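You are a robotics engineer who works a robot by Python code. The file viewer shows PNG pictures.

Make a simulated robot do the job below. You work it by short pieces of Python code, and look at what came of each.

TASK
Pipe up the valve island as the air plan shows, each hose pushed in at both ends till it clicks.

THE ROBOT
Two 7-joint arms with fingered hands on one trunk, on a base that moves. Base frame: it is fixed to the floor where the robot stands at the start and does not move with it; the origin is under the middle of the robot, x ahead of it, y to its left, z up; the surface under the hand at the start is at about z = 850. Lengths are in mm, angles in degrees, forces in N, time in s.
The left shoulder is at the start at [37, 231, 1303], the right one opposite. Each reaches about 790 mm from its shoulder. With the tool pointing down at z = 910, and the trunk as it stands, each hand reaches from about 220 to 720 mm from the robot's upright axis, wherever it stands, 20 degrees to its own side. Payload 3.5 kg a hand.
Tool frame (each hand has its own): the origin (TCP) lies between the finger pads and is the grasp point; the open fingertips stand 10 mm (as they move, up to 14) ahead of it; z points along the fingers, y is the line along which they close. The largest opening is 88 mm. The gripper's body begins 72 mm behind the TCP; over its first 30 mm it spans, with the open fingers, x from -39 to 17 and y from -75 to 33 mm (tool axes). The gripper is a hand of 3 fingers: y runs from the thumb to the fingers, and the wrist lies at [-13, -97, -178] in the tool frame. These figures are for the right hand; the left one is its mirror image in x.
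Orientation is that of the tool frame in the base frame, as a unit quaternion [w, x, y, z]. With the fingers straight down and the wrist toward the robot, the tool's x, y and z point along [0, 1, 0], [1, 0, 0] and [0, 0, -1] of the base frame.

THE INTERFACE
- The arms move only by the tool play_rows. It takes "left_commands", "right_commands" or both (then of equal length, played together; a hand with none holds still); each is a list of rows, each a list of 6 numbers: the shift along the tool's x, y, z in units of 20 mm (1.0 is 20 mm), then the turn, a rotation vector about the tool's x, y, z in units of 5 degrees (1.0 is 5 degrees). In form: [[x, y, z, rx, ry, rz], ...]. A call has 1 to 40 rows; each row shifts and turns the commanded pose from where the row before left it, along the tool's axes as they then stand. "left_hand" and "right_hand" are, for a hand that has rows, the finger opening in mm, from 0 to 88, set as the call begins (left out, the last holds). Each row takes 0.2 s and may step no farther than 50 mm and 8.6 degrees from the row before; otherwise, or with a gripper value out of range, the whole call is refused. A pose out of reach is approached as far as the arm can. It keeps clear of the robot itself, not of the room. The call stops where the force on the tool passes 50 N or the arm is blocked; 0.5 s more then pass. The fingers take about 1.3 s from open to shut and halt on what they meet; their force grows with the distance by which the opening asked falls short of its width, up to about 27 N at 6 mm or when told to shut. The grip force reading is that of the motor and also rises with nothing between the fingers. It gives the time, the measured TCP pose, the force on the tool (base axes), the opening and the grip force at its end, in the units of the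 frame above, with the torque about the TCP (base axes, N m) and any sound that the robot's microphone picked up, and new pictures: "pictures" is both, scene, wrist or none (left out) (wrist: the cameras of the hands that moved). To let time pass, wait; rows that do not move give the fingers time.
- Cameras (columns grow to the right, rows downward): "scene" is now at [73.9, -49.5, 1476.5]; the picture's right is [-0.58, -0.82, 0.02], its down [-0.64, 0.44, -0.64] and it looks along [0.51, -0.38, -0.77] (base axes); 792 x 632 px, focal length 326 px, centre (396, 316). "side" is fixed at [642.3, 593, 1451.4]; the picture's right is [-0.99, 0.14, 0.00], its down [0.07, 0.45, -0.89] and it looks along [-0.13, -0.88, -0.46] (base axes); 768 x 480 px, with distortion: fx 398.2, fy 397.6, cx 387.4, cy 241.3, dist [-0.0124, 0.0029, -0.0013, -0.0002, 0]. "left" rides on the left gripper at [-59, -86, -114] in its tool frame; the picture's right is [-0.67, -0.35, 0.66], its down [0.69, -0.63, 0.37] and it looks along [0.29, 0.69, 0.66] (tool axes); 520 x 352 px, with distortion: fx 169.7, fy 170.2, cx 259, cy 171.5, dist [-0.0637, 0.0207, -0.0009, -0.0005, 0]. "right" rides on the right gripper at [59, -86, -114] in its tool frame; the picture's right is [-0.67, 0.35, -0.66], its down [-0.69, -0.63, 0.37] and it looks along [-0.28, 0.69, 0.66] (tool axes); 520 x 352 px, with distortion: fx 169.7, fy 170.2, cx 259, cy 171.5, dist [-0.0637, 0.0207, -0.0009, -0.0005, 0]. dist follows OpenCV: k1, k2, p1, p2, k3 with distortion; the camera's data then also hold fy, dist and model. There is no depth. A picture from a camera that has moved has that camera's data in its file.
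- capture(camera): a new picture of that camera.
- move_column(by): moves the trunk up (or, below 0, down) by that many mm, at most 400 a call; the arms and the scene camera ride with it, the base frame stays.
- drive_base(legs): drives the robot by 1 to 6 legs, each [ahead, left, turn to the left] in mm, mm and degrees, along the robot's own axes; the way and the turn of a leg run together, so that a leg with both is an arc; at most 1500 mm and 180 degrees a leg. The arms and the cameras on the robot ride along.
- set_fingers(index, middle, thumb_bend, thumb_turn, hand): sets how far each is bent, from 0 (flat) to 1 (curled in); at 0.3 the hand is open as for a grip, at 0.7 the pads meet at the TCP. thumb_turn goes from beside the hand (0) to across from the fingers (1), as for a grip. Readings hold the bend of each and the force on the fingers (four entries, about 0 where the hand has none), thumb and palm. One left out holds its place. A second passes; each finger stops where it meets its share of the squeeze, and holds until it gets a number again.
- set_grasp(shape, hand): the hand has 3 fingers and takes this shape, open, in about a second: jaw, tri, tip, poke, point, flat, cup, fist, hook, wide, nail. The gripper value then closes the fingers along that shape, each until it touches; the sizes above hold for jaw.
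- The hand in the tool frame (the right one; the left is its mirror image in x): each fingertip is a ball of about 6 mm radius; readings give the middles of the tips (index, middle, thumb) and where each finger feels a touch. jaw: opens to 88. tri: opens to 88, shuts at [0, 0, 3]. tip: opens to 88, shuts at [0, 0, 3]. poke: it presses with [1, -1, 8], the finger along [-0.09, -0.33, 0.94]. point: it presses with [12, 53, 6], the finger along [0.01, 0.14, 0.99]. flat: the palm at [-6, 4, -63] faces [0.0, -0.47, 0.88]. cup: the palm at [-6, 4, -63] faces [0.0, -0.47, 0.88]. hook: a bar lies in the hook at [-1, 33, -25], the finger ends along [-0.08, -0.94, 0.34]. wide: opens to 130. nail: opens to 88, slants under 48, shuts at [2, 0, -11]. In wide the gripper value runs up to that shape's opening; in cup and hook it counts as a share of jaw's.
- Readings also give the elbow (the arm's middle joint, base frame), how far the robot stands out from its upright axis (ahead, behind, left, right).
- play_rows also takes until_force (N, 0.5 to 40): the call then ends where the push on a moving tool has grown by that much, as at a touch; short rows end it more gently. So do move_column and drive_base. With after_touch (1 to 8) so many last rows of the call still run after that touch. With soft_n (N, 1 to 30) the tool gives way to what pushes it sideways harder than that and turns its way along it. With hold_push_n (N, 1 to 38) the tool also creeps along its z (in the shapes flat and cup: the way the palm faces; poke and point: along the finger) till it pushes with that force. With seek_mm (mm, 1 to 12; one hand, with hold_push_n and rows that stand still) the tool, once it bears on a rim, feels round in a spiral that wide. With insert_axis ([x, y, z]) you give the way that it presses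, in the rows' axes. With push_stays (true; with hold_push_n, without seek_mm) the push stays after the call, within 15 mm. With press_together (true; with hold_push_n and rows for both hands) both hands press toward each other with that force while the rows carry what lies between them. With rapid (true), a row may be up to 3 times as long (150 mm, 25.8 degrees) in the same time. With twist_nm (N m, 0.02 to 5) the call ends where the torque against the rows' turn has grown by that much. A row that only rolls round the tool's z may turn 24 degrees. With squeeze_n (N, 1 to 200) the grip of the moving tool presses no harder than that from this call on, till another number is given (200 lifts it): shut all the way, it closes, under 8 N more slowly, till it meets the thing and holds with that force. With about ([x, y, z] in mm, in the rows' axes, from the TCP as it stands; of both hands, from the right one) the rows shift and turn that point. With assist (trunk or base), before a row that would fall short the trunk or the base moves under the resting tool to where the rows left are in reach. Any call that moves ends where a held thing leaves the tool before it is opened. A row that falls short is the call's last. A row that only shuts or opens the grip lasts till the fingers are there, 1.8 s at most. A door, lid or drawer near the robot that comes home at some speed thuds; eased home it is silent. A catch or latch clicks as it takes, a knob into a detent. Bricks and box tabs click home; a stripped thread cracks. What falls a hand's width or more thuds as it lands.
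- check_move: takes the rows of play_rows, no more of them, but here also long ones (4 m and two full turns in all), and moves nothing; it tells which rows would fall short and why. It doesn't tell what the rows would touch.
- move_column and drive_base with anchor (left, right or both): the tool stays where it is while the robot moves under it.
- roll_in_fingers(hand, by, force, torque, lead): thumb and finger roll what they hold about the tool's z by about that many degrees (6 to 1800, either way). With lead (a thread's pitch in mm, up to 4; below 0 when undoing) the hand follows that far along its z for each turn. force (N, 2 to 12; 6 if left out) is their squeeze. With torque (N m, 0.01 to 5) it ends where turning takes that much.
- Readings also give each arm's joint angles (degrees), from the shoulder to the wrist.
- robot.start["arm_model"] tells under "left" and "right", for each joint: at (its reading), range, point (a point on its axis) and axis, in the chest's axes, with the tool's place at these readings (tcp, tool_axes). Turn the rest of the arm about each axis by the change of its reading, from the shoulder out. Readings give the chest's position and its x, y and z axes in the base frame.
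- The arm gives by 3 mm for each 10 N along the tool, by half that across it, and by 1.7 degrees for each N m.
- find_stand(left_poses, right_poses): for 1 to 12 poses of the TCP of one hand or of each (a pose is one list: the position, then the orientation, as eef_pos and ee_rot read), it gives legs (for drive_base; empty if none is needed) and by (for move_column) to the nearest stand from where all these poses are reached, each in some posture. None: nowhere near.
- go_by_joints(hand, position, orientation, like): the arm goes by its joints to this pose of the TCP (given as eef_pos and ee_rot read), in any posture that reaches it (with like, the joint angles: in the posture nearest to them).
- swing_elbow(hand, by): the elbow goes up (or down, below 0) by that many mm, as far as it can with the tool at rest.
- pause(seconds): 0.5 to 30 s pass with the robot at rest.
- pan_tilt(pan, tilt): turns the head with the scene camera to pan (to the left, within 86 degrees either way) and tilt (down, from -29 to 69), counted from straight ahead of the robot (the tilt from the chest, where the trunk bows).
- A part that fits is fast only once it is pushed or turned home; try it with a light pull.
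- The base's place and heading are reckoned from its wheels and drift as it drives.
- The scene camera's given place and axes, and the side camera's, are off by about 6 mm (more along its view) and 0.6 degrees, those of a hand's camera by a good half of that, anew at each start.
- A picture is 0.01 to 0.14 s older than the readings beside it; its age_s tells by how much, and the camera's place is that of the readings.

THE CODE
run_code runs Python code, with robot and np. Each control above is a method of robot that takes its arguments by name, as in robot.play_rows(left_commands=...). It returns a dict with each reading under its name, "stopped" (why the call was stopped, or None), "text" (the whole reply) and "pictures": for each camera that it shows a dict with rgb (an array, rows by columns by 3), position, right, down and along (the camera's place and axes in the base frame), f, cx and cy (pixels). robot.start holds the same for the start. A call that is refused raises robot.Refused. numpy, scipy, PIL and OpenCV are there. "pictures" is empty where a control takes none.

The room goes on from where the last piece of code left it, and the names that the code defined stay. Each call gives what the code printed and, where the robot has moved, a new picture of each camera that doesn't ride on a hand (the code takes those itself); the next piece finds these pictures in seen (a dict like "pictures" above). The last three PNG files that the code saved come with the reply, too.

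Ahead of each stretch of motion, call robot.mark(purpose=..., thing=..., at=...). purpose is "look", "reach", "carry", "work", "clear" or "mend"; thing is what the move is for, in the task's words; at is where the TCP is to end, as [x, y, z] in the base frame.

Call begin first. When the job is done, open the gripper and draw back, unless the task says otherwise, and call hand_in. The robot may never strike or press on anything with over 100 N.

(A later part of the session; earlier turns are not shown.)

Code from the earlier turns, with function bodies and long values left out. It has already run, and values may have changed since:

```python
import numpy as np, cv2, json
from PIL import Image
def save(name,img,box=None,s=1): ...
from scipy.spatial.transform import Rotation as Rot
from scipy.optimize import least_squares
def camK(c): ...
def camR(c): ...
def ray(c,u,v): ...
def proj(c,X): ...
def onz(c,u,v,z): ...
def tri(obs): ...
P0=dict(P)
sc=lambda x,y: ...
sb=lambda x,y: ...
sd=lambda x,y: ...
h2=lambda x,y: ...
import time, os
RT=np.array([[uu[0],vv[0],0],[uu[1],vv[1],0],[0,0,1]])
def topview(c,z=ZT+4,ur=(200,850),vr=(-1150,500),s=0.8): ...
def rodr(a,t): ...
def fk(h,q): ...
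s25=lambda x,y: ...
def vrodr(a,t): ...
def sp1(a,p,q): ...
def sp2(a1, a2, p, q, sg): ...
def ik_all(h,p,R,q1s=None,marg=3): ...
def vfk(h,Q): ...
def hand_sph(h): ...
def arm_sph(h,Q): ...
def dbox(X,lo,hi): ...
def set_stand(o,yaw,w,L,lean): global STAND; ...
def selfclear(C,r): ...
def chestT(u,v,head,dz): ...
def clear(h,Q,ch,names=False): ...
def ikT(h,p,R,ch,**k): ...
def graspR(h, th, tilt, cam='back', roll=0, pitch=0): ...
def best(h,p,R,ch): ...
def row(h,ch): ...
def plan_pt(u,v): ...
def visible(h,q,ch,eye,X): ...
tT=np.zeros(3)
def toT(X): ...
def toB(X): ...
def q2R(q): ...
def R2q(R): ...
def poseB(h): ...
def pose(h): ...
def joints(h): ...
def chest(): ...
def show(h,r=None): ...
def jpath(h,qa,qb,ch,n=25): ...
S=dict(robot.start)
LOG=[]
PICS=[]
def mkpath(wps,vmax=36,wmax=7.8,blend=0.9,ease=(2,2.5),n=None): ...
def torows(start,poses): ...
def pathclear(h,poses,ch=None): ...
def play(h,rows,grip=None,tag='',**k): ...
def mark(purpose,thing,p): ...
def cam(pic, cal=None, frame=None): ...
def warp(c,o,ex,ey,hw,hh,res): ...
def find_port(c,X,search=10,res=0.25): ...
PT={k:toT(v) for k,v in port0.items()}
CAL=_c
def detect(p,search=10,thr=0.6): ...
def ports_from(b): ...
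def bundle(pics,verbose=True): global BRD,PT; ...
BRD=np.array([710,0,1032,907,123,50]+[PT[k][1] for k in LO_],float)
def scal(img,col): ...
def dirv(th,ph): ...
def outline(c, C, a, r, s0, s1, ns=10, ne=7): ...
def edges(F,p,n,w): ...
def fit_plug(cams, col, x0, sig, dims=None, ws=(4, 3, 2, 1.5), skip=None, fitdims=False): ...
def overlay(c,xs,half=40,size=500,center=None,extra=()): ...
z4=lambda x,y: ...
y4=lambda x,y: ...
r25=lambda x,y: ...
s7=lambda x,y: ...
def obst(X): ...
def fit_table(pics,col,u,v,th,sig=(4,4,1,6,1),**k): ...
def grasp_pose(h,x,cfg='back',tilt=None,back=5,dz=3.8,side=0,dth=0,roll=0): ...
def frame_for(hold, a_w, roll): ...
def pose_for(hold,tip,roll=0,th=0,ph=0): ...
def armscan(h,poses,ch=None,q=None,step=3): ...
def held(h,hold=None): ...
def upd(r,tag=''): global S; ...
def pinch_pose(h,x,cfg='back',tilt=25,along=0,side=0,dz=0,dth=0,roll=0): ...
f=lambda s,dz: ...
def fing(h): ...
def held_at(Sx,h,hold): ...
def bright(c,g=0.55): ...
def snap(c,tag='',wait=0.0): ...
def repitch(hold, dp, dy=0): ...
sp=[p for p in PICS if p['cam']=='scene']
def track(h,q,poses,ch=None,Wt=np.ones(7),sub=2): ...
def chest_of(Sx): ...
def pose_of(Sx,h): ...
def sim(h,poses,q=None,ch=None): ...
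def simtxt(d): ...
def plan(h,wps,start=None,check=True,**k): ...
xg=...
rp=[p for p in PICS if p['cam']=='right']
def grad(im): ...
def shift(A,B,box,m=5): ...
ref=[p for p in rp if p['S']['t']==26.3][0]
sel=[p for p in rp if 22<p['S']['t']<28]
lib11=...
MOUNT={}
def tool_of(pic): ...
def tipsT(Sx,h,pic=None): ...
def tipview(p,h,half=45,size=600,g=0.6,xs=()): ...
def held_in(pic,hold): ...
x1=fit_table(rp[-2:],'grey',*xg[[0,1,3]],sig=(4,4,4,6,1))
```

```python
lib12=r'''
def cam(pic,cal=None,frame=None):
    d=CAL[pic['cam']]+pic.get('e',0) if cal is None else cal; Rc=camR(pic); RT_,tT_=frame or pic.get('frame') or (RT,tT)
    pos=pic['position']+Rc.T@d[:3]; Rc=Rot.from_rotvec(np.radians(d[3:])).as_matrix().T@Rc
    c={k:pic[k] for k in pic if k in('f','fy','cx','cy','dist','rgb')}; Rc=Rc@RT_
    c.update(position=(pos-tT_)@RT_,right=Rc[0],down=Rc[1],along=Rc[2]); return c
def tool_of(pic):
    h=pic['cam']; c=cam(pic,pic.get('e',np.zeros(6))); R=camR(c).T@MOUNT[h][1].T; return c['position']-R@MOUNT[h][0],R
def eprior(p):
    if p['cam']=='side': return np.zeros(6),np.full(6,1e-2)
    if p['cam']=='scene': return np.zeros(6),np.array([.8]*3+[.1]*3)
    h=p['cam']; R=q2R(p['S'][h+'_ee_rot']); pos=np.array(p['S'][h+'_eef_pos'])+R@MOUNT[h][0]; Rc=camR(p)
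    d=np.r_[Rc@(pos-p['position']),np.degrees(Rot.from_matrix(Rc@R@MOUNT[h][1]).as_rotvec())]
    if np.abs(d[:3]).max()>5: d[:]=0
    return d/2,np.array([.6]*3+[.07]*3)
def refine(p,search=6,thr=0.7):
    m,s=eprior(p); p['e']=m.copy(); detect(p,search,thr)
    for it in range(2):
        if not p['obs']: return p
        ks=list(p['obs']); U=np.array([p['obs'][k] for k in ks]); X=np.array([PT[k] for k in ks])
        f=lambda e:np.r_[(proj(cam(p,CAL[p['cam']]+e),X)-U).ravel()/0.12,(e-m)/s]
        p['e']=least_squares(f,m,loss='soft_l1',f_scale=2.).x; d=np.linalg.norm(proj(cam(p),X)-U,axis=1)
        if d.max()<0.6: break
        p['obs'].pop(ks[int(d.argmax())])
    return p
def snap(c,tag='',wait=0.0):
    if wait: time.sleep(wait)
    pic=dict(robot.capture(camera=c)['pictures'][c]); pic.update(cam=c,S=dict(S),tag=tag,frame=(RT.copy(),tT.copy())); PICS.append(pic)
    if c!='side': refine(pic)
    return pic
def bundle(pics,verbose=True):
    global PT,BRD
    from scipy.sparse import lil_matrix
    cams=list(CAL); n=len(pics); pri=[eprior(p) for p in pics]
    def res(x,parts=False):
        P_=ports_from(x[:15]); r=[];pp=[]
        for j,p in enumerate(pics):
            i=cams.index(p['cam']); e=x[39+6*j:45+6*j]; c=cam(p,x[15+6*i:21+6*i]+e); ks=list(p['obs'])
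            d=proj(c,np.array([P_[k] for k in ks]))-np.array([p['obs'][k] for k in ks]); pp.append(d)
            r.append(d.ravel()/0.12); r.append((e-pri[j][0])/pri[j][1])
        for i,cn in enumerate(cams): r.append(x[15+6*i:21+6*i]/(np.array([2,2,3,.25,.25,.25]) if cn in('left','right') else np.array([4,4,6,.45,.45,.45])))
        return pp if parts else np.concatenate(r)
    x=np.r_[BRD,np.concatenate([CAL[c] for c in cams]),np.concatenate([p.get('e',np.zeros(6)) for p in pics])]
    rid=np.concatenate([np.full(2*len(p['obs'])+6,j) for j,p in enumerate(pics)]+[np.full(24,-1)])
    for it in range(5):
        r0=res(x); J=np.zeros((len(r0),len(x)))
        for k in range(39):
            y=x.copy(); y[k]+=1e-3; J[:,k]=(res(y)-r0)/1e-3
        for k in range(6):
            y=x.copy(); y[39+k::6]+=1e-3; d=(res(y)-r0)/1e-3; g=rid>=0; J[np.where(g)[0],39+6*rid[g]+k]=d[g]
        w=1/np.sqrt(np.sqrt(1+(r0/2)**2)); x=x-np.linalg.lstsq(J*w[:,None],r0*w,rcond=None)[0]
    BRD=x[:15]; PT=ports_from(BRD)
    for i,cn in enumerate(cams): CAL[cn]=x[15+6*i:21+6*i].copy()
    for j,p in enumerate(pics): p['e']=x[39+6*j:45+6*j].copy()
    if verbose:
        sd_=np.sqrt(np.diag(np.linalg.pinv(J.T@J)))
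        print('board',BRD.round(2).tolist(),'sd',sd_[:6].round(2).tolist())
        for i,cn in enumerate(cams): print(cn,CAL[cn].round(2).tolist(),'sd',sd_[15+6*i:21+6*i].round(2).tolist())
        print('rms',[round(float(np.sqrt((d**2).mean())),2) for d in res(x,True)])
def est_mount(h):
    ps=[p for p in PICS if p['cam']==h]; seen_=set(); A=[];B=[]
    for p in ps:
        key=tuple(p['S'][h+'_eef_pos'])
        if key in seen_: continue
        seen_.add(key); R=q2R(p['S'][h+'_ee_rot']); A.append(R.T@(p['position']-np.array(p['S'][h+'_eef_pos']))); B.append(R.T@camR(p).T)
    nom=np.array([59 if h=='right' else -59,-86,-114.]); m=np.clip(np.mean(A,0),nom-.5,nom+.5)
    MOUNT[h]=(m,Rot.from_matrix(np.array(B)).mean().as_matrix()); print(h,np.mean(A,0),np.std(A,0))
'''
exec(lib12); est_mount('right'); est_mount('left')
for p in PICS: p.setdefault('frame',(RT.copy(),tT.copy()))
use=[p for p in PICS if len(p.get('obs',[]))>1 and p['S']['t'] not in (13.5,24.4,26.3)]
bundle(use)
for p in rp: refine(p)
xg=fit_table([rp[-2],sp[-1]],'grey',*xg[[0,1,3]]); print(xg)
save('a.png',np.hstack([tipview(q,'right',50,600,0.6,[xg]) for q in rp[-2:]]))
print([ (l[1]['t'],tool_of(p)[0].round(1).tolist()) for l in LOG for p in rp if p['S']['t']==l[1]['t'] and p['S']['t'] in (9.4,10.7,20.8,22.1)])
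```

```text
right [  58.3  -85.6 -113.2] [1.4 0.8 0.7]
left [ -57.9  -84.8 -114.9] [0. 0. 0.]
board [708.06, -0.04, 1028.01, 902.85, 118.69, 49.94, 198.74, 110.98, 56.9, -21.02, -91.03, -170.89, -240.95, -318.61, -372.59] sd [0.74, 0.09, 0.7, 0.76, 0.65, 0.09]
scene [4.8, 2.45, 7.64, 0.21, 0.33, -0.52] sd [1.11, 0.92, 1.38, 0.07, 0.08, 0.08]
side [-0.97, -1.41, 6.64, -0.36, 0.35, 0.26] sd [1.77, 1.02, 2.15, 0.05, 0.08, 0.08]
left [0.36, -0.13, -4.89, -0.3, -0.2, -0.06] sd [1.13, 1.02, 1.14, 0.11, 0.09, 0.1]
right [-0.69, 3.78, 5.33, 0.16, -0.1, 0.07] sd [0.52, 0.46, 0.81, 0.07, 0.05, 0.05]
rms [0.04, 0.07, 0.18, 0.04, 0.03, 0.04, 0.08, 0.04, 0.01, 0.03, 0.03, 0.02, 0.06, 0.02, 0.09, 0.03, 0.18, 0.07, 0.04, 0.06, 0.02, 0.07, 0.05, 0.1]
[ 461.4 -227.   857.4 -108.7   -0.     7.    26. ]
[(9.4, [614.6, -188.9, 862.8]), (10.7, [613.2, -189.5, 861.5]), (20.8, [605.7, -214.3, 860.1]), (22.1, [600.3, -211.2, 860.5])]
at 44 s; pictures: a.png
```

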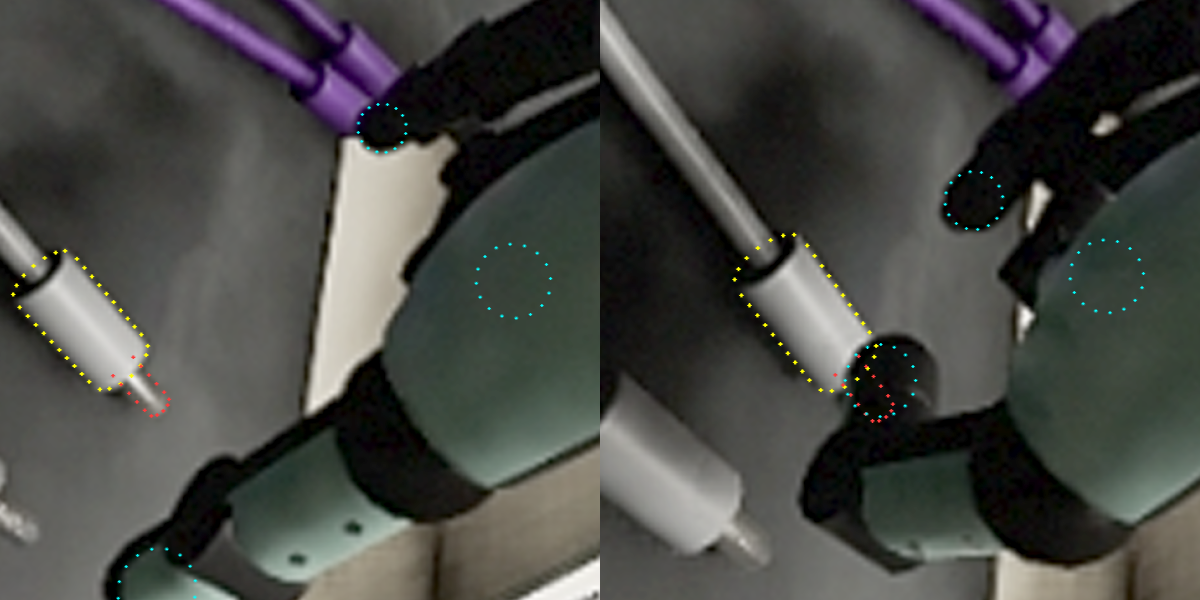

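```python
ZT=851
def jaw_pose(h,x,cfg='back',tilt=15,back=3,side=0,dz=0,roll=None,dth=0):
    # the middle of the sleeve lies 'back' mm ahead of the thumb; the lowest tip is level with the axis at dz=0
    a=dirv(x[3],0); left=np.array([-a[1],a[0],0]); sy=1 if (h=='right')==(cfg=='back') else -1
    low=(5 if cfg=='back' else 9)*np.sin(np.radians(tilt)); roll=sy*np.degrees(low/26) if roll is None else roll
    R=graspR(h,x[3]+dth,tilt,cfg,roll)
    return np.array([x[0],x[1],ZT+7+dz+low/2])-back*a+side*left-R@[0,0,3.],R
g=jaw_pose('right',xg); mark('reach','grey hose end',g[0])
rows,poses,ok=plan('right',[(g[0]+[0,0,27],g[1])]); r=play('right',rows)
r=upd(robot.set_grasp(shape='jaw',hand='right'))
rows,poses,ok=plan('right',[(g[0]+[0,0,7],g[1])],vmax=6)
r=play('right',[[0]*6]*2+rows,grip=24); fing('right')
a=snap('right',wait=0.3); print(tool_of(a)[0],g[0]+[0,0,7])
save('a.png',tipview(a,'right',45,700,0.6,[xg]))
```

```text
3 rows; every row is in reach | err 0.000 arm 31(row 0) hand 41 self 121 limit 12 q4min 128 q6min 130 dq 1 end [-3, 19, 2, 131, 29, -130, 81] (41, 'table', 6)
right T [ 461.5 -222.1  889.8] q [  -2.   19.    2.  132.   29. -131.   81.] elbow [ 164. -298.  928.] F [-0.3 -1.1 -0.2] w 26.3 gf 0.1 t 45.3
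   {"right joints allow a turn about the tool's z of": [60.0, -330.0]}
6 rows; every row is in reach | err 0.000 arm 35(row 5) hand 30 self 122 limit 12 q4min 128 q6min 125 dq 1 end [-4, 21, -1, 129, 27, -125, 82] (31, 'table', 6)
right T [ 463.1 -222.9  867.1] q [  -4.   21.   -1.  129.   26. -125.   82.] elbow [ 155. -310.  929.] F [0.1 0.4 0.1] w 22.0 gf 0.0 t 49.3
   {"right joints allow a turn about the tool's z of": [70.0, -330.0]}
  tips [[5.4, 18.9, 3.8], [-8.3, 17.5, 3.5], [-0.2, -19.3, 2.8]] ff [0.0, 0.1, 0.1, 0.1, 0.0, 0.0] touch None M [-0.008, 0.018, 0.04]
[ 463.3 -223.1  867.3] [ 462.5 -223.4  868.5]
at 49 s; pictures: scene, side, a.png
```

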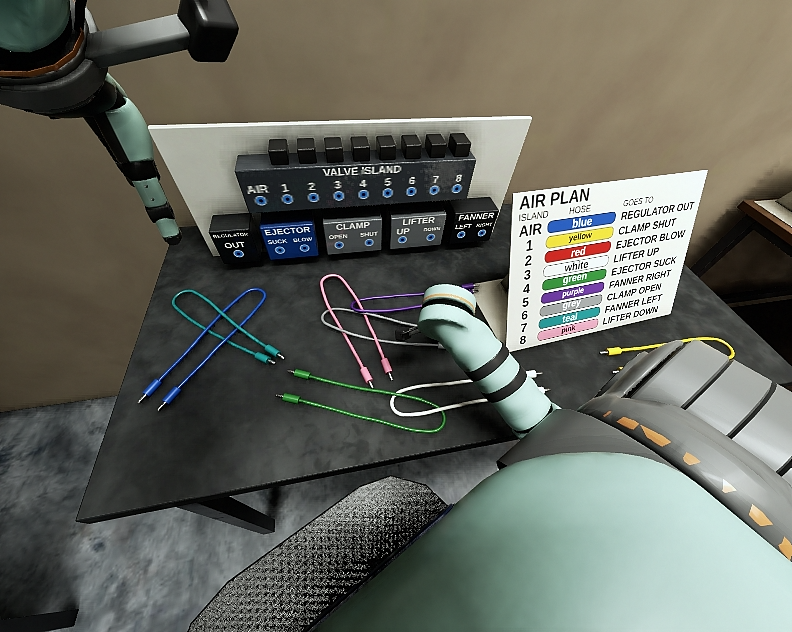

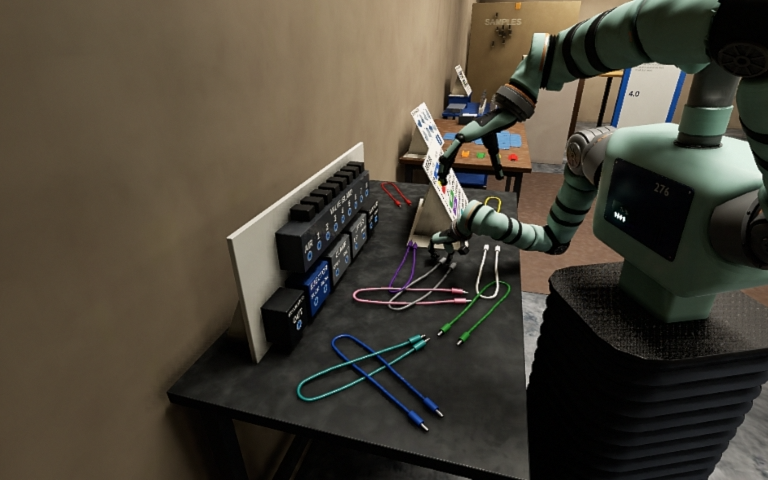

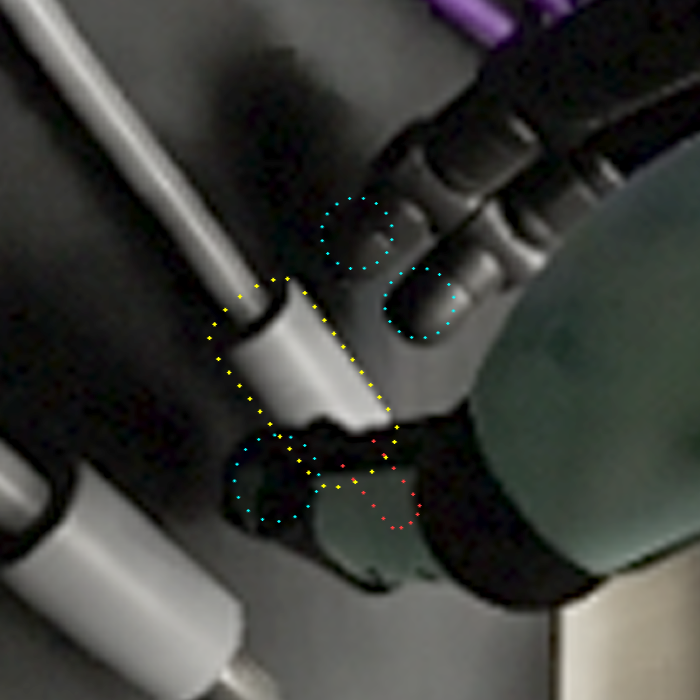

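```python
p,R=tool_of(a); 
poses=[(np.r_[g[0][:2],p[2]-3],g[1])]+[(np.r_[g[0][:2],z],g[1]) for z in np.arange(p[2]-5,p[2]-12.1,-1)]
r=play('right',torows((p,R),poses),until_force=3); fing('right')
a=snap('right'); print(tool_of(a)[0],tipsT(S,'right',a)[0])
r=play('right',[[0]*6]*3,grip=0,squeeze_n=12); fing('right')
a=snap('right'); print(tool_of(a)[0],tipsT(S,'right',a)[0])
def hold_from(pic,x):
    p,R=tool_of(pic); h=pic['cam']; a=dirv(x[3],0); left=np.array([-a[1],a[0],0]); C=np.array([x[0],x[1],ZT+7.]); C+=left*((p+R@[0,-0.5,3]-C)@left)
    at=R.T@a; at[1]=0; return dict(C=R.T@(C-p),a=at/np.linalg.norm(at))
HOLD=hold_from(a,xg); print(HOLD)
seq=[a]
p,R=pose('right'); mark('carry','grey hose end to CLAMP OPEN',p+[0,0,10])
r=play('right',torows((p,R),[(p+[0,0,z],R) for z in (4,10)])); fing('right'); seq.append(snap('right'))
r=upd(robot.pause(seconds=1.5)); show('right',r); fing('right'); seq.append(snap('right'))
def crop(p,box=(225,165,300,235),s=6,g=.6): 
    im=Image.fromarray((255*(p['rgb']/255.)**g).astype(np.uint8)).crop(box); return np.array(im.resize((im.width*s,im.height*s),Image.BICUBIC))
save('a.png',np.vstack([np.hstack([crop(q) for q in seq]),np.hstack([overlay(bright(cam(q)),[held_in(q,HOLD)],28,450) for q in seq])]))
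```

```text
right T [ 461.2 -223.2  861.2] q [  -5.   21.   -1.  128.   25. -124.   82.] elbow [ 153. -312.  929.] F [-0.  -0.2  0.1] w 22.2 gf 0.2 t 51.0
  STOPPED stopped in row 6 (right hand): the force on the tool changed by as much as was asked; the commanded pose now lies on the row's line, as far along as the tool got
   {"right joints allow a turn about the tool's z of": [70.0, -330.0], 'stopped in row 6 (right hand)': "the force on the tool changed by as much as was asked; the commanded pose now lies on the row's line, as far along as the tool got"}
  tips [[5.4, 18.9, 3.8], [-8.3, 17.5, 3.5], [-0.2, -19.3, 2.8]] ff [0.0, 0.0, 0.0, 0.0, 0.0, 0.0] touch None M [0.003, -0.031, -0.01]
[ 462.3 -223.2  861.6] [[ 481.8 -225.5  857.4]
 [ 476.  -237.4  861.2]
 [ 443.9 -217.9  858. ]]
right T [ 461.  -223.2  861.5] q [  -5.   21.   -1.  128.   25. -124.   82.] elbow [ 153. -312.  929.] F [-0.2  0.1  1.2] w 5.7 gf 11.8 t 52.2
   {'left_mean force': [-0.22, 0.0, -0.02], 'right_mean force': [0.02, -0.15, 0.4], 'right_touch': [[4.6, 6.2, 5.0], [-9.4, 6.2, 5.2], [-0.3, -7.3, 3.7]], "right joints allow a turn about the tool's z of": [70.0, -330.0]}
  tips [[5.1, 10.1, 4.0], [-9.5, 9.6, 3.6], [-0.4, -11.6, 3.2]] ff [9.7, 3.4, 0.0, 0.0, 12.3, 0.0] touch [[4.6, 6.2, 5.0], [-9.4, 6.2, 5.2], [-0.3, -7.3, 3.7]] M [-0.009, -0.004, 0.01]
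[ 462.  -223.1  862. ] [[ 473.1 -222.8  857.3]
 [ 467.8 -235.8  861.4]
 [ 450.8 -220.5  858.4]]
{'C': array([-2.7, -0.5,  4.8]), 'a': array([-1. ,  0. ,  0.3])}
right T [ 462.9 -224.1  871.5] q [  -4.   20.   -0.  129.   26. -126.   81.] elbow [ 155. -306.  929.] F [-0.5 -0.3  0.2] w 5.0 gf 12.3 t 52.9
   {'right_touch': [[5.9, 5.1, 3.6], [-8.3, 5.2, 5.1], [0.0, -8.1, 3.7]], "right joints allow a turn about the tool's z of": [60.0, -330.0]}
  tips [[5.8, 7.5, 4.2], [-9.5, 9.6, 3.6], [-0.4, -11.6, 3.2]] ff [8.5, 4.1, 0.0, 0.1, 12.5, 0.1] touch [[5.9, 5.1, 3.6], [-8.3, 5.2, 5.1], [0.0, -8.1, 3.7]] M [0.009, 0.004, -0.03]
right T [ 462.8 -224.   871.3] q [  -4.   20.   -0.  129.   26. -126.   81.] elbow [ 155. -306.  929.] F [-0.3  0.7  0.1] w 5.0 gf 11.6 t 54.4
   {'left_mean force': [0.09, -0.02, 0.18], 'right_mean force': [-0.01, 0.24, -0.19], 'right_touch': [[5.5, 5.8, 4.7], [-9.8, 5.2, 4.9], [0.3, -8.0, 4.1]]}
  tips [[5.8, 7.5, 4.2], [-9.5, 9.6, 3.6], [-0.4, -11.6, 3.2]] ff [8.5, 4.1, 0.1, 0.0, 12.5, 0.1] touch [[5.5, 5.8, 4.7], [-9.8, 5.2, 4.9], [0.3, -8.0, 4.1]] M [0.005, 0.013, -0.01]
at 54 s; pictures: scene, side, a.png
```

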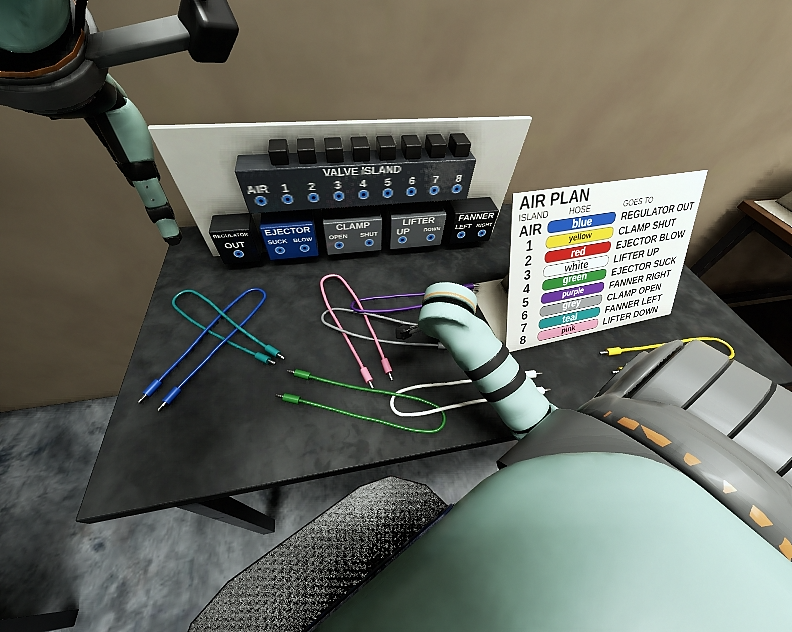

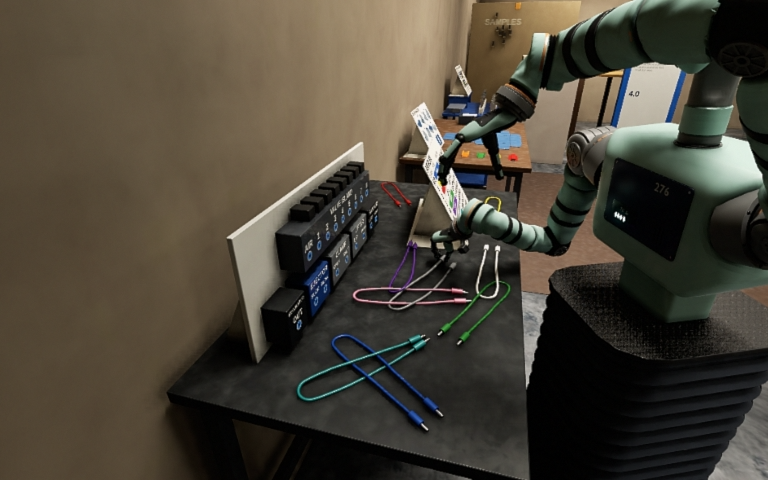

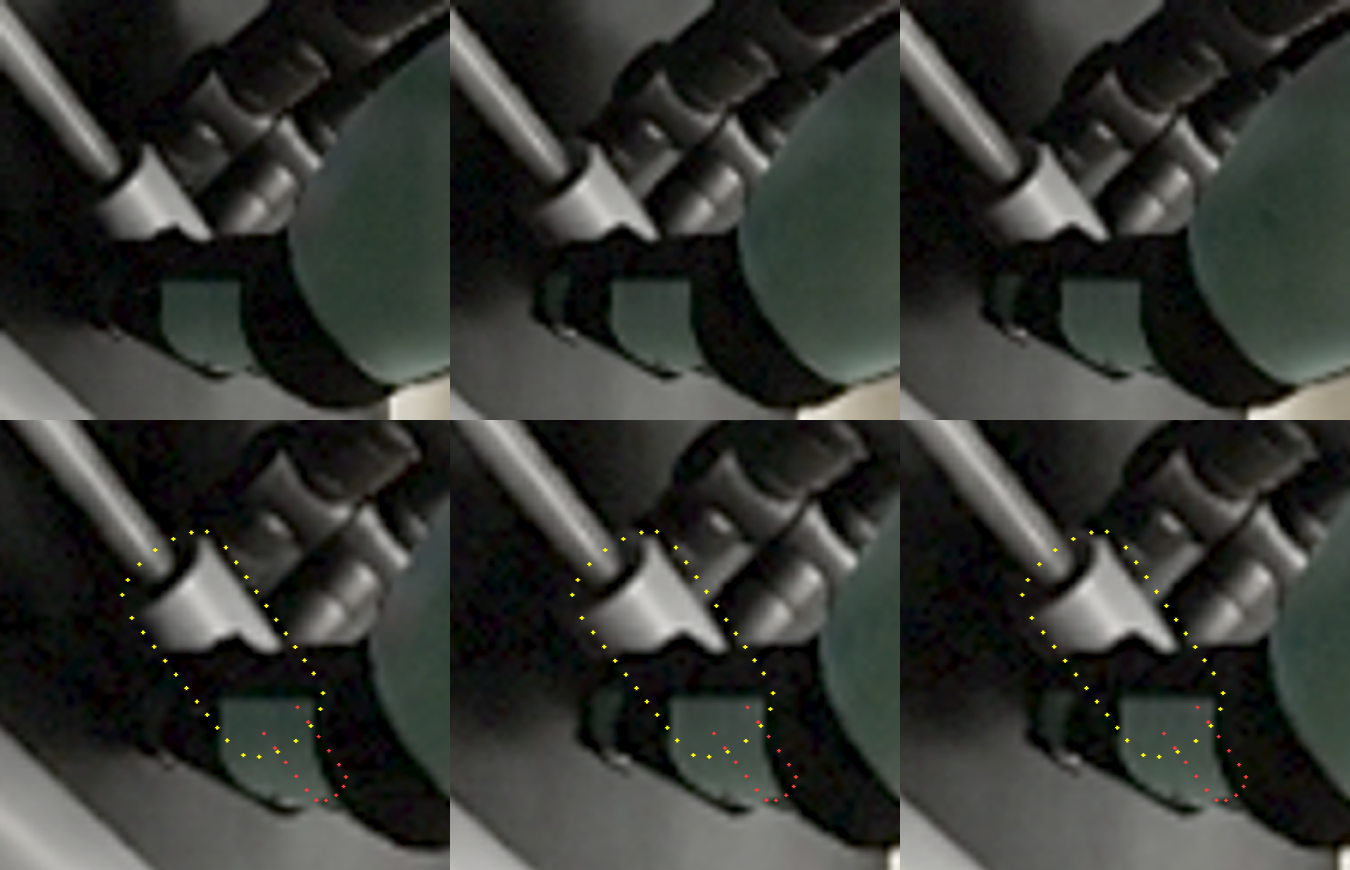

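```python
x=held('right'); tip0=x[:3]+dirv(x[3],x[4])*28
wp=[pose_for(HOLD,t,2,th,0) for t,th in [(np.r_[tip0[:2],905],-108),([555,-245,918],-80),([635,-185,918],-50)]]
rows,poses,ok=plan('right',wp,vmax=24,wmax=6)
if ok:
    mark('carry','grey hose end to CLAMP OPEN',pose_for(HOLD,PT['OPEN'])[0])
    r=play('right',rows); fing('right')
    a=snap('right'); s_=snap('scene')
    save('a.png',np.hstack([crop(seq[-1]),crop(a),overlay(bright(cam(a)),[held_in(a,HOLD)],28,420)])); save('b.png',a['rgb'],None,2)
```

```text
13 rows; every row is in reach | err 0.000 arm 34(row 0) hand 39 self 123 limit 12 q4min 105 q6min 85 dq 7 end [15, 44, 1, 106, 60, -85, 19] (39, 'table', 6)
right T [ 614.4 -160.7  923. ] q [ 15.  44.   1. 106.  60. -87.  20.] elbow [ 289. -359. 1008.] F [ 0.3 -0.1 -0.6] w 5.0 gf 12.1 t 57.3
   {'right_touch': [[5.6, 4.7, 4.5], [-9.4, 5.2, 5.1], [0.4, -8.6, 4.3]], "right joints allow a turn about the tool's z of": [170.0, -250.0]}
  tips [[4.1, 8.4, 4.5], [-8.4, 7.6, 3.0], [-0.4, -11.6, 3.2]] ff [9.6, 2.5, 0.0, 0.0, 12.3, 0.0] touch [[5.6, 4.7, 4.5], [-9.4, 5.2, 5.1], [0.4, -8.6, 4.3]] M [-0.018, -0.008, 0.02]
at 58 s; pictures: scene, side, a.png, b.png
```

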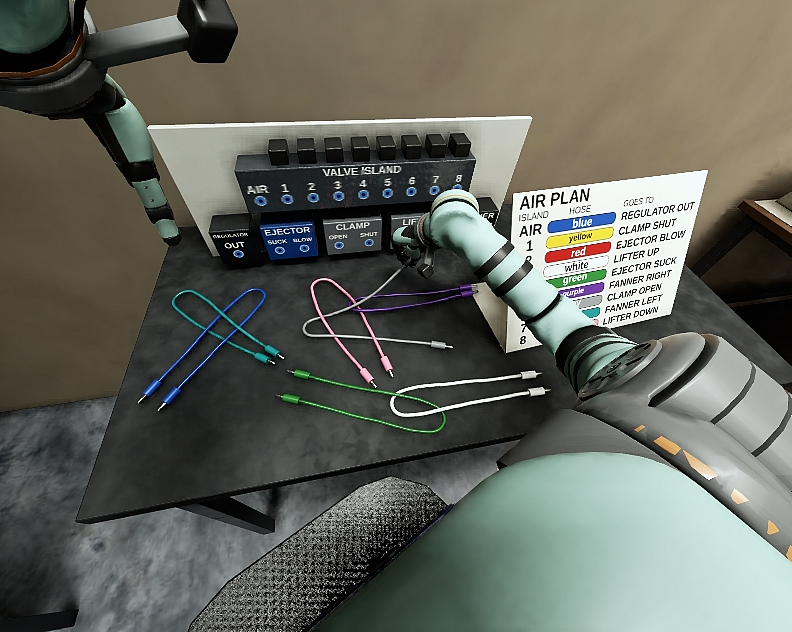

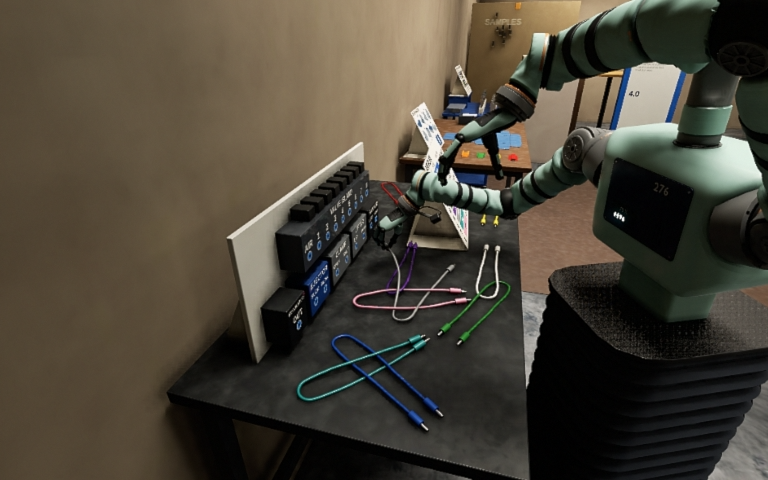

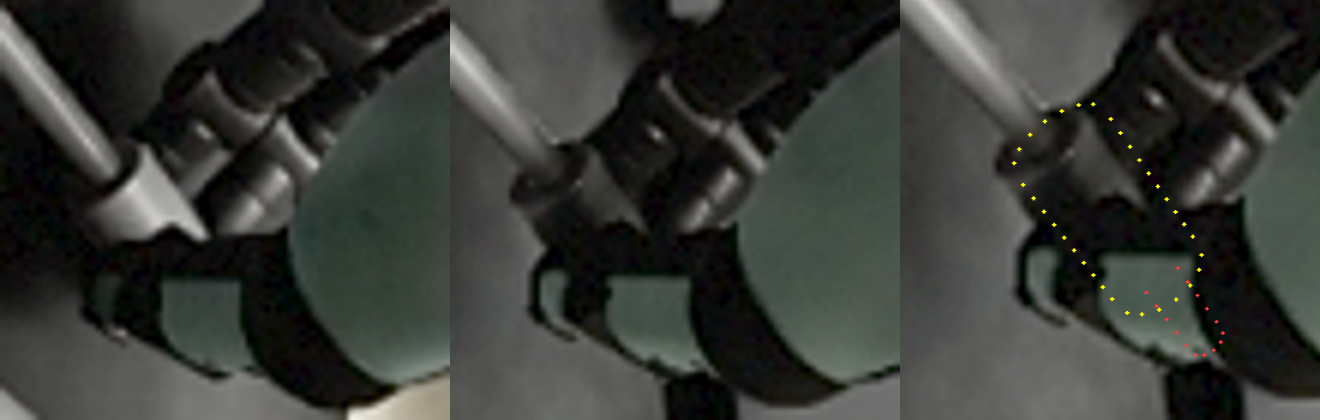

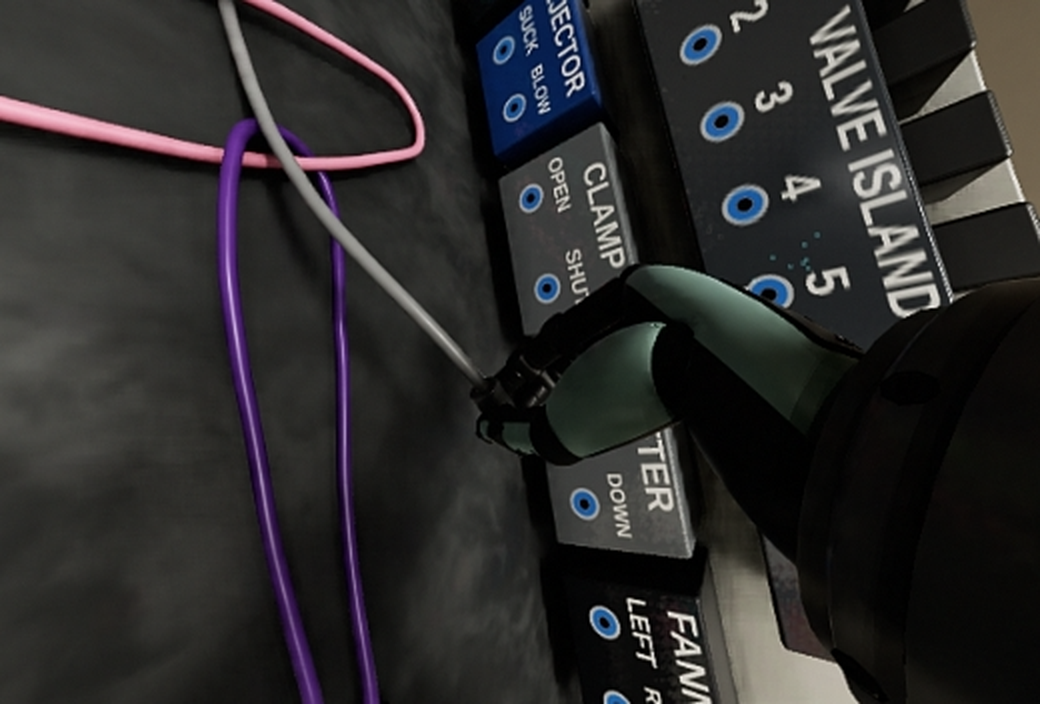

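```python
a1=a
r=upd(robot.pause(seconds=1.0)); show('right',r); fing('right'); a2=snap('right')
box=(228,172,288,222)
save('a.png',np.hstack([crop(q,box,8,.45) for q in (seq[-1],a1,a2)]))
print(shift(a1['rgb'],a2['rgb'],(232,183,256,203),3),shift(a1['rgb'],a2['rgb'],(205,150,232,188),4),shift(seq[1]['rgb'],seq[2]['rgb'],(232,183,256,203),3))
```

```text
right T [ 614.3 -160.9  923.2] q [ 15.  44.   1. 107.  60. -87.  20.] elbow [ 289. -359. 1008.] F [ 0.2 -0.6 -0.5] w 5.5 gf 12.0 t 59.0
   {'left_mean force': [-0.12, -0.04, -0.11], 'right_mean force': [-0.02, -0.33, -0.23], 'right_touch': [[4.8, 4.2, 3.9], [-8.9, 4.4, 5.1], [1.3, -8.6, 4.8]]}
  tips [[3.8, 9.6, 5.1], [-9.2, 6.9, 2.6], [-0.4, -11.6, 3.2]] ff [9.9, 2.8, 0.1, 0.1, 12.3, 0.1] touch [[4.8, 4.2, 3.9], [-8.9, 4.4, 5.1], [1.3, -8.6, 4.8]] M [-0.046, -0.02, 0.05]
[0.07, -0.2, 0.94] [-1.07, -2.92, 0.99] [0.04, -0.03, 0.99]
at 59 s; pictures: scene, side, a.png
```

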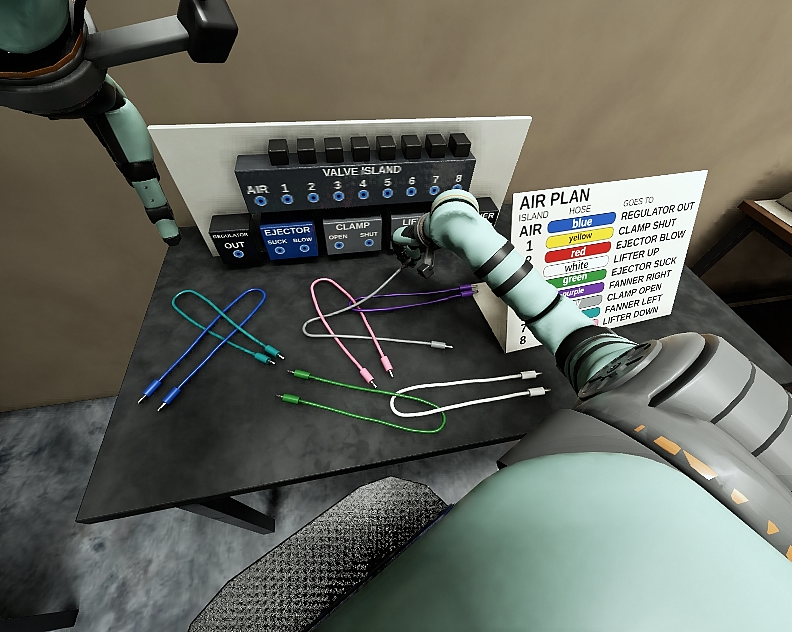

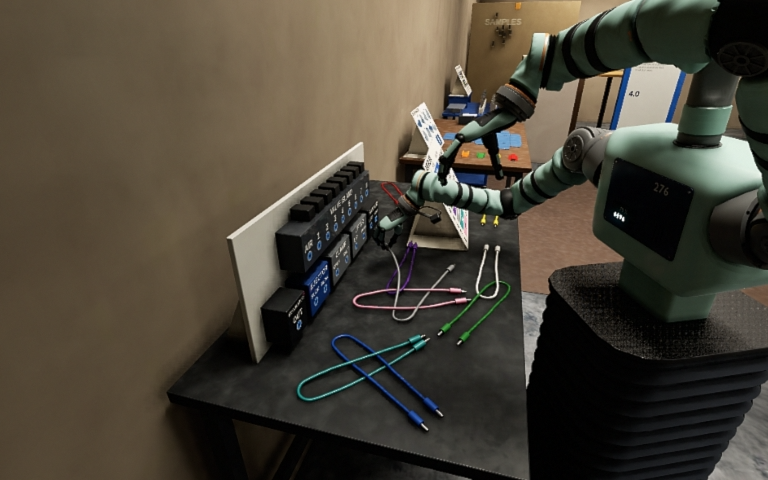

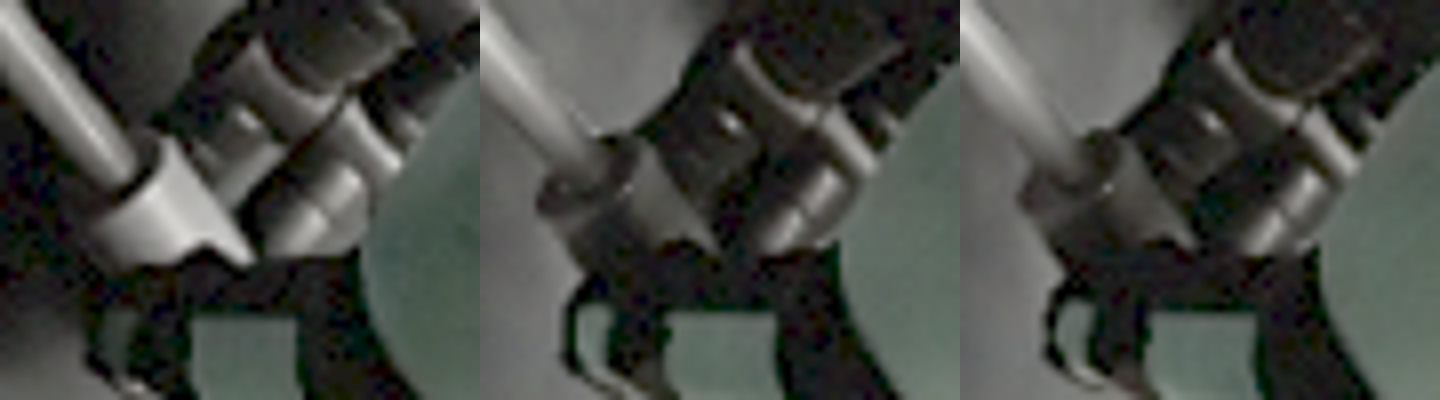

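```python
wp=[pose_for(HOLD,t,2,th,0) for t,th in [([678,-95,912],-22),(PT['OPEN']-[15,0,2],0)]]
rows,poses,ok=plan('right',wp,vmax=24,wmax=6)
if ok:
    r=play('right',rows); fing('right')
    a=snap('right',wait=.3); s_=snap('scene'); b=snap('side'); x=held_in(a,HOLD); print(x,list(a['obs']))
    ex=[(PT['OPEN'],3.5)]
    save('a.png',np.vstack([np.hstack([crop(a,(222,170,292,240),8,.5)[:560,:560],overlay(bright(cam(a)),[x],35,560,extra=ex)]),np.hstack([overlay(bright(cam(q),.65),[x],45,560,extra=ex) for q in (s_,b)])])); save('b.png',a['rgb'],None,2)
```

```text
11 rows; every row is in reach | err 0.000 arm 20(row 5) hand 34 self 202 limit 38 q4min 69 q6min 78 dq 7 end [40, 36, -10, 70, 91, -83, -41] (34, 'island', 3)
right T [660.4 -19.7 904.8] q [ 40.  37. -12.  71.  91. -82. -40.] elbow [ 375. -262. 1038.] F [ 0.5 -0.3  0.8] w 5.8 gf 11.4 t 61.6
   {'right_touch': [[3.4, 5.2, 4.9], [-8.5, 5.3, 7.0], [0.5, -7.2, 3.9]], "right joints allow a turn about the tool's z of": [200.0, -60.0]}
  tips [[3.8, 9.6, 5.1], [-9.0, 8.1, 3.7], [-1.0, -11.9, 2.3]] ff [8.6, 2.3, 0.1, 0.0, 11.1, 0.1] touch [[3.4, 5.2, 4.9], [-8.5, 5.3, 7.0], [0.5, -7.2, 3.9]] M [0.025, -0.033, -0.01]
[665.7 -20.3 900.4  -0.3   0.1] ['AIR', '1', 'OUT', 'SHUT']
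at 62 s; pictures: scene, side, a.png, b.png
```

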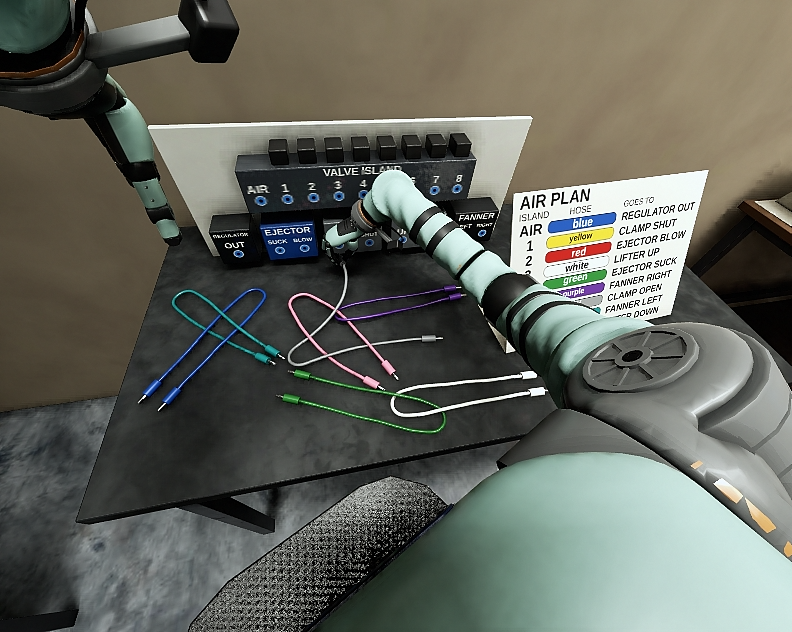

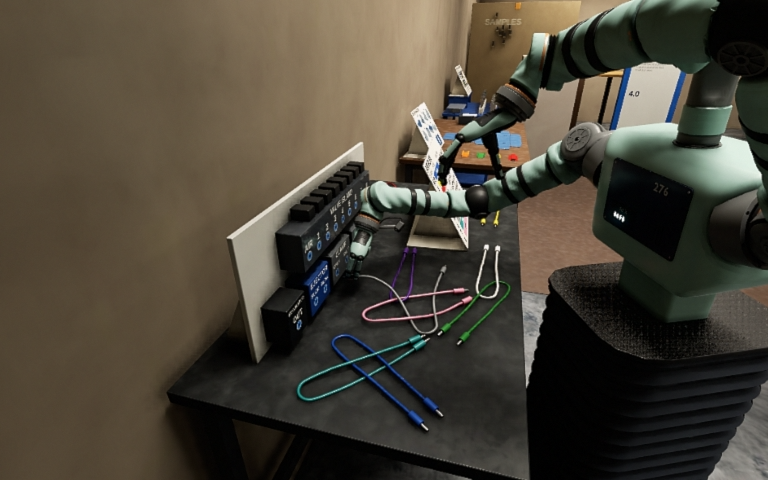

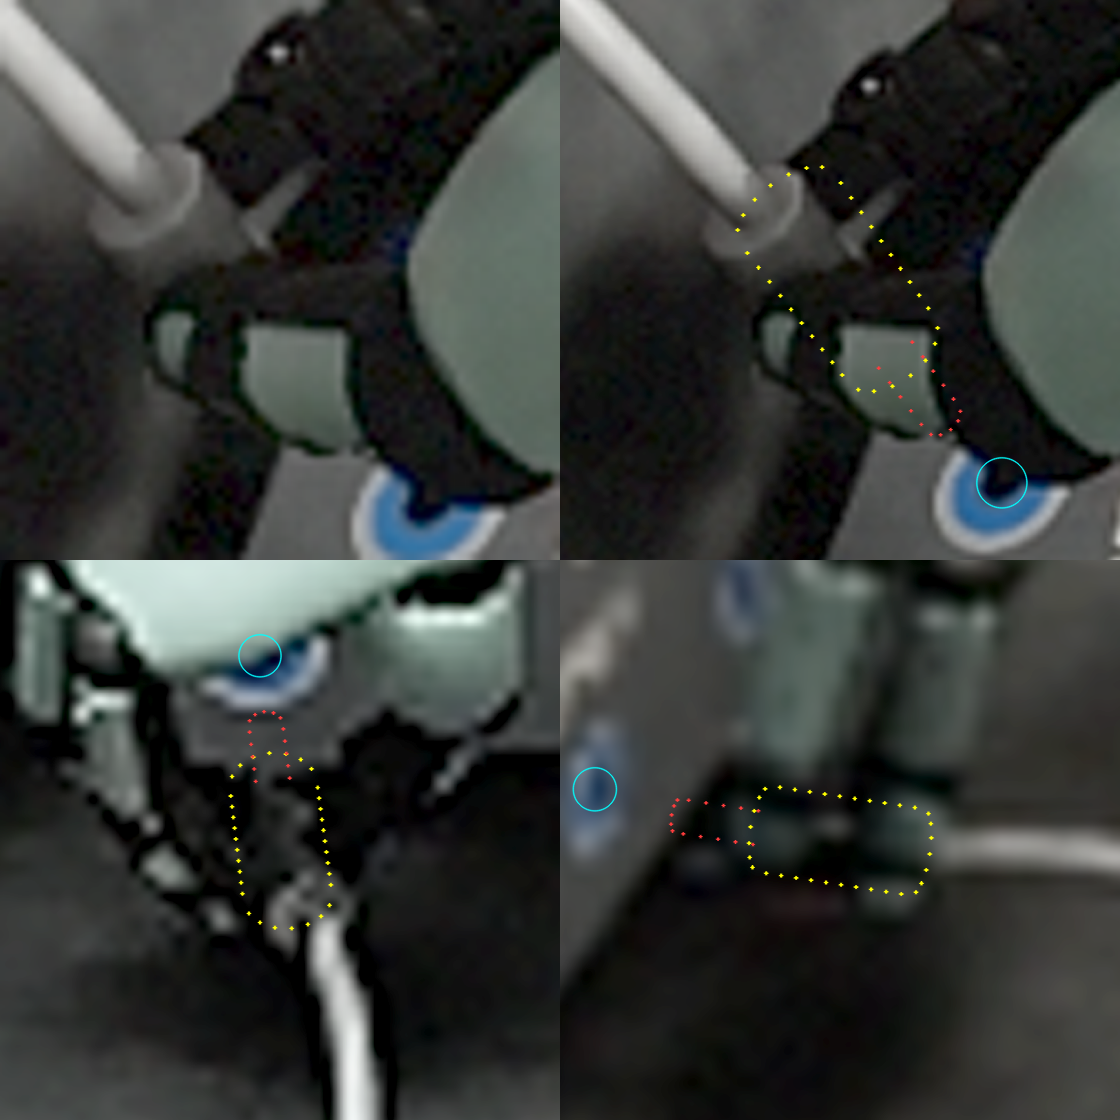

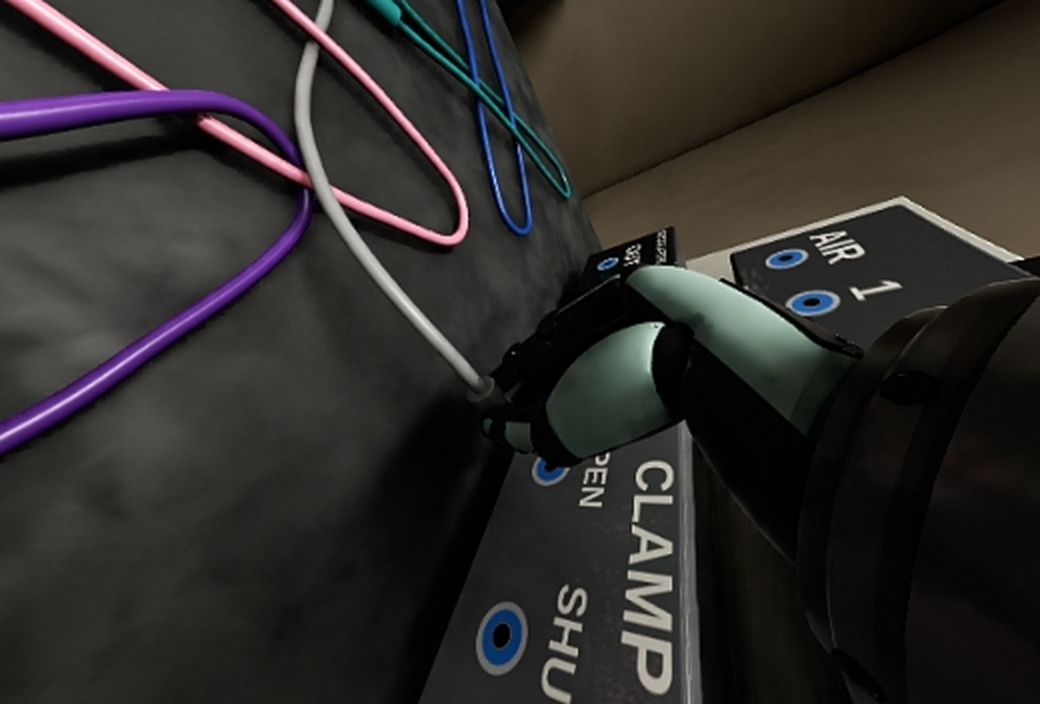

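```python
def ov2px(c,C,half,size,x,y):
    C=np.array(C[:3]); pc=proj(c,C)[0]; hp=half*c['f']/((C-c['position'])@c['along']); s=size/(2*hp); return pc+(np.array([x,y])-size/2)/s
ca,cs,cb=cam(a),cam(s_),cam(b)
X,e=tri([(ca,222+143/8-.44,170+198/8-.44),(cs,*ov2px(cs,x,45,560,308,345)),(cb,*ov2px(cb,x,45,560,372,289))]); p,R=tool_of(a)
print(X,e,'nominal rear',x[:3]-dirv(*x[3:5])*13,'tool',R.T@(X-p),HOLD['C']-13*HOLD['a'])
def enh(c,lo=0,hi=120):
    c=dict(c); c['rgb']=np.clip((c['rgb'].astype(float)-lo)/(hi-lo)*255,0,255).astype(np.uint8); return c
save('a.png',np.hstack([overlay(enh(ca,5,90),[],25,500,center=x[:3]),overlay(enh(cs,0,110),[],40,500,center=x[:3]),overlay(enh(cb,0,90),[],40,500,center=x[:3])]))
```

```text
[650.9 -23.4 898.9] [[1.1, 0.5], [0.1, 0.3], [0.1, 0.1]] nominal rear [652.7 -20.3 900.4] tool [12.  -3.8  2.2] [ 9.8 -0.5  1.4]
at 62 s; pictures: a.png
```

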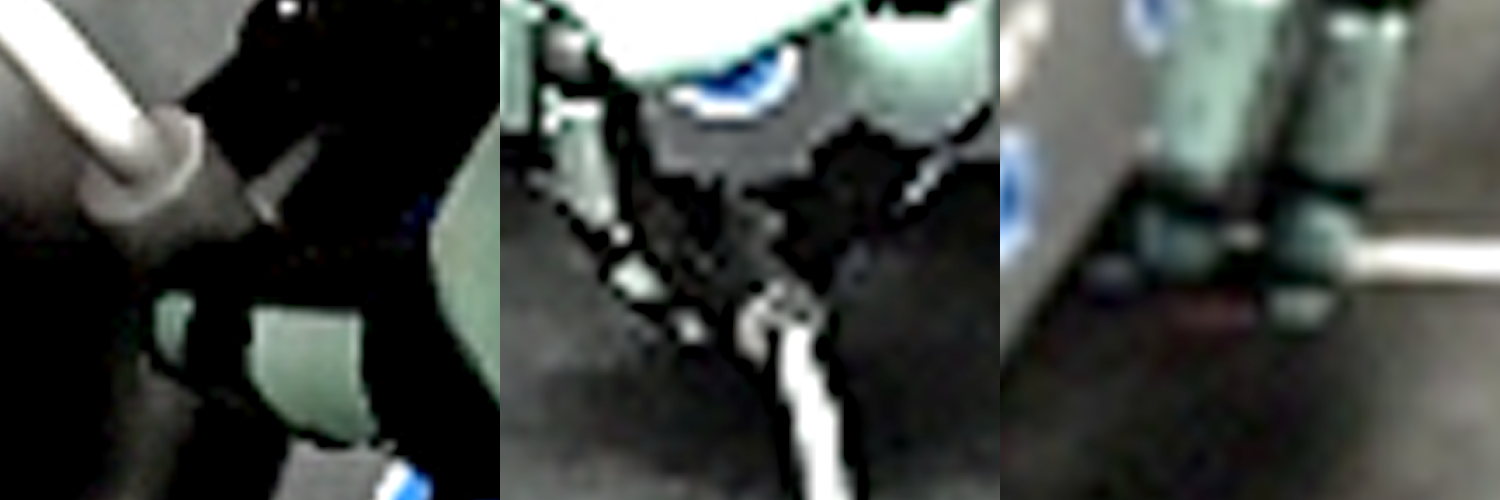

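```python
Tp,e=tri([(cs,*ov2px(cs,x,40,500,218,180)),(cb,*ov2px(cb,x,40,500,105,272))]); print(Tp,e)
Rr=np.array([651.5,-22.8,899.2]); av=Tp-Rr; print(np.linalg.norm(av)); av/=np.linalg.norm(av)
x2=np.r_[Rr+13*av,np.degrees(np.arctan2(av[1],av[0])),np.degrees(np.arcsin(av[2]))]; print(x2)
save('a.png',np.hstack([overlay(enh(ca,0,120),[x2],25,500,center=x[:3]),overlay(enh(cs,0,140),[x2],40,500,center=x[:3]),overlay(enh(cb,0,120),[x2],40,500,center=x[:3])]))
```

```text
[689.5 -16.8 894.5] [[-0.0, 0.0], [-0.0, -0.0]]
38.723123734189365
[664.2 -20.8 897.6   9.   -6.9]
at 62 s; pictures: a.png
```

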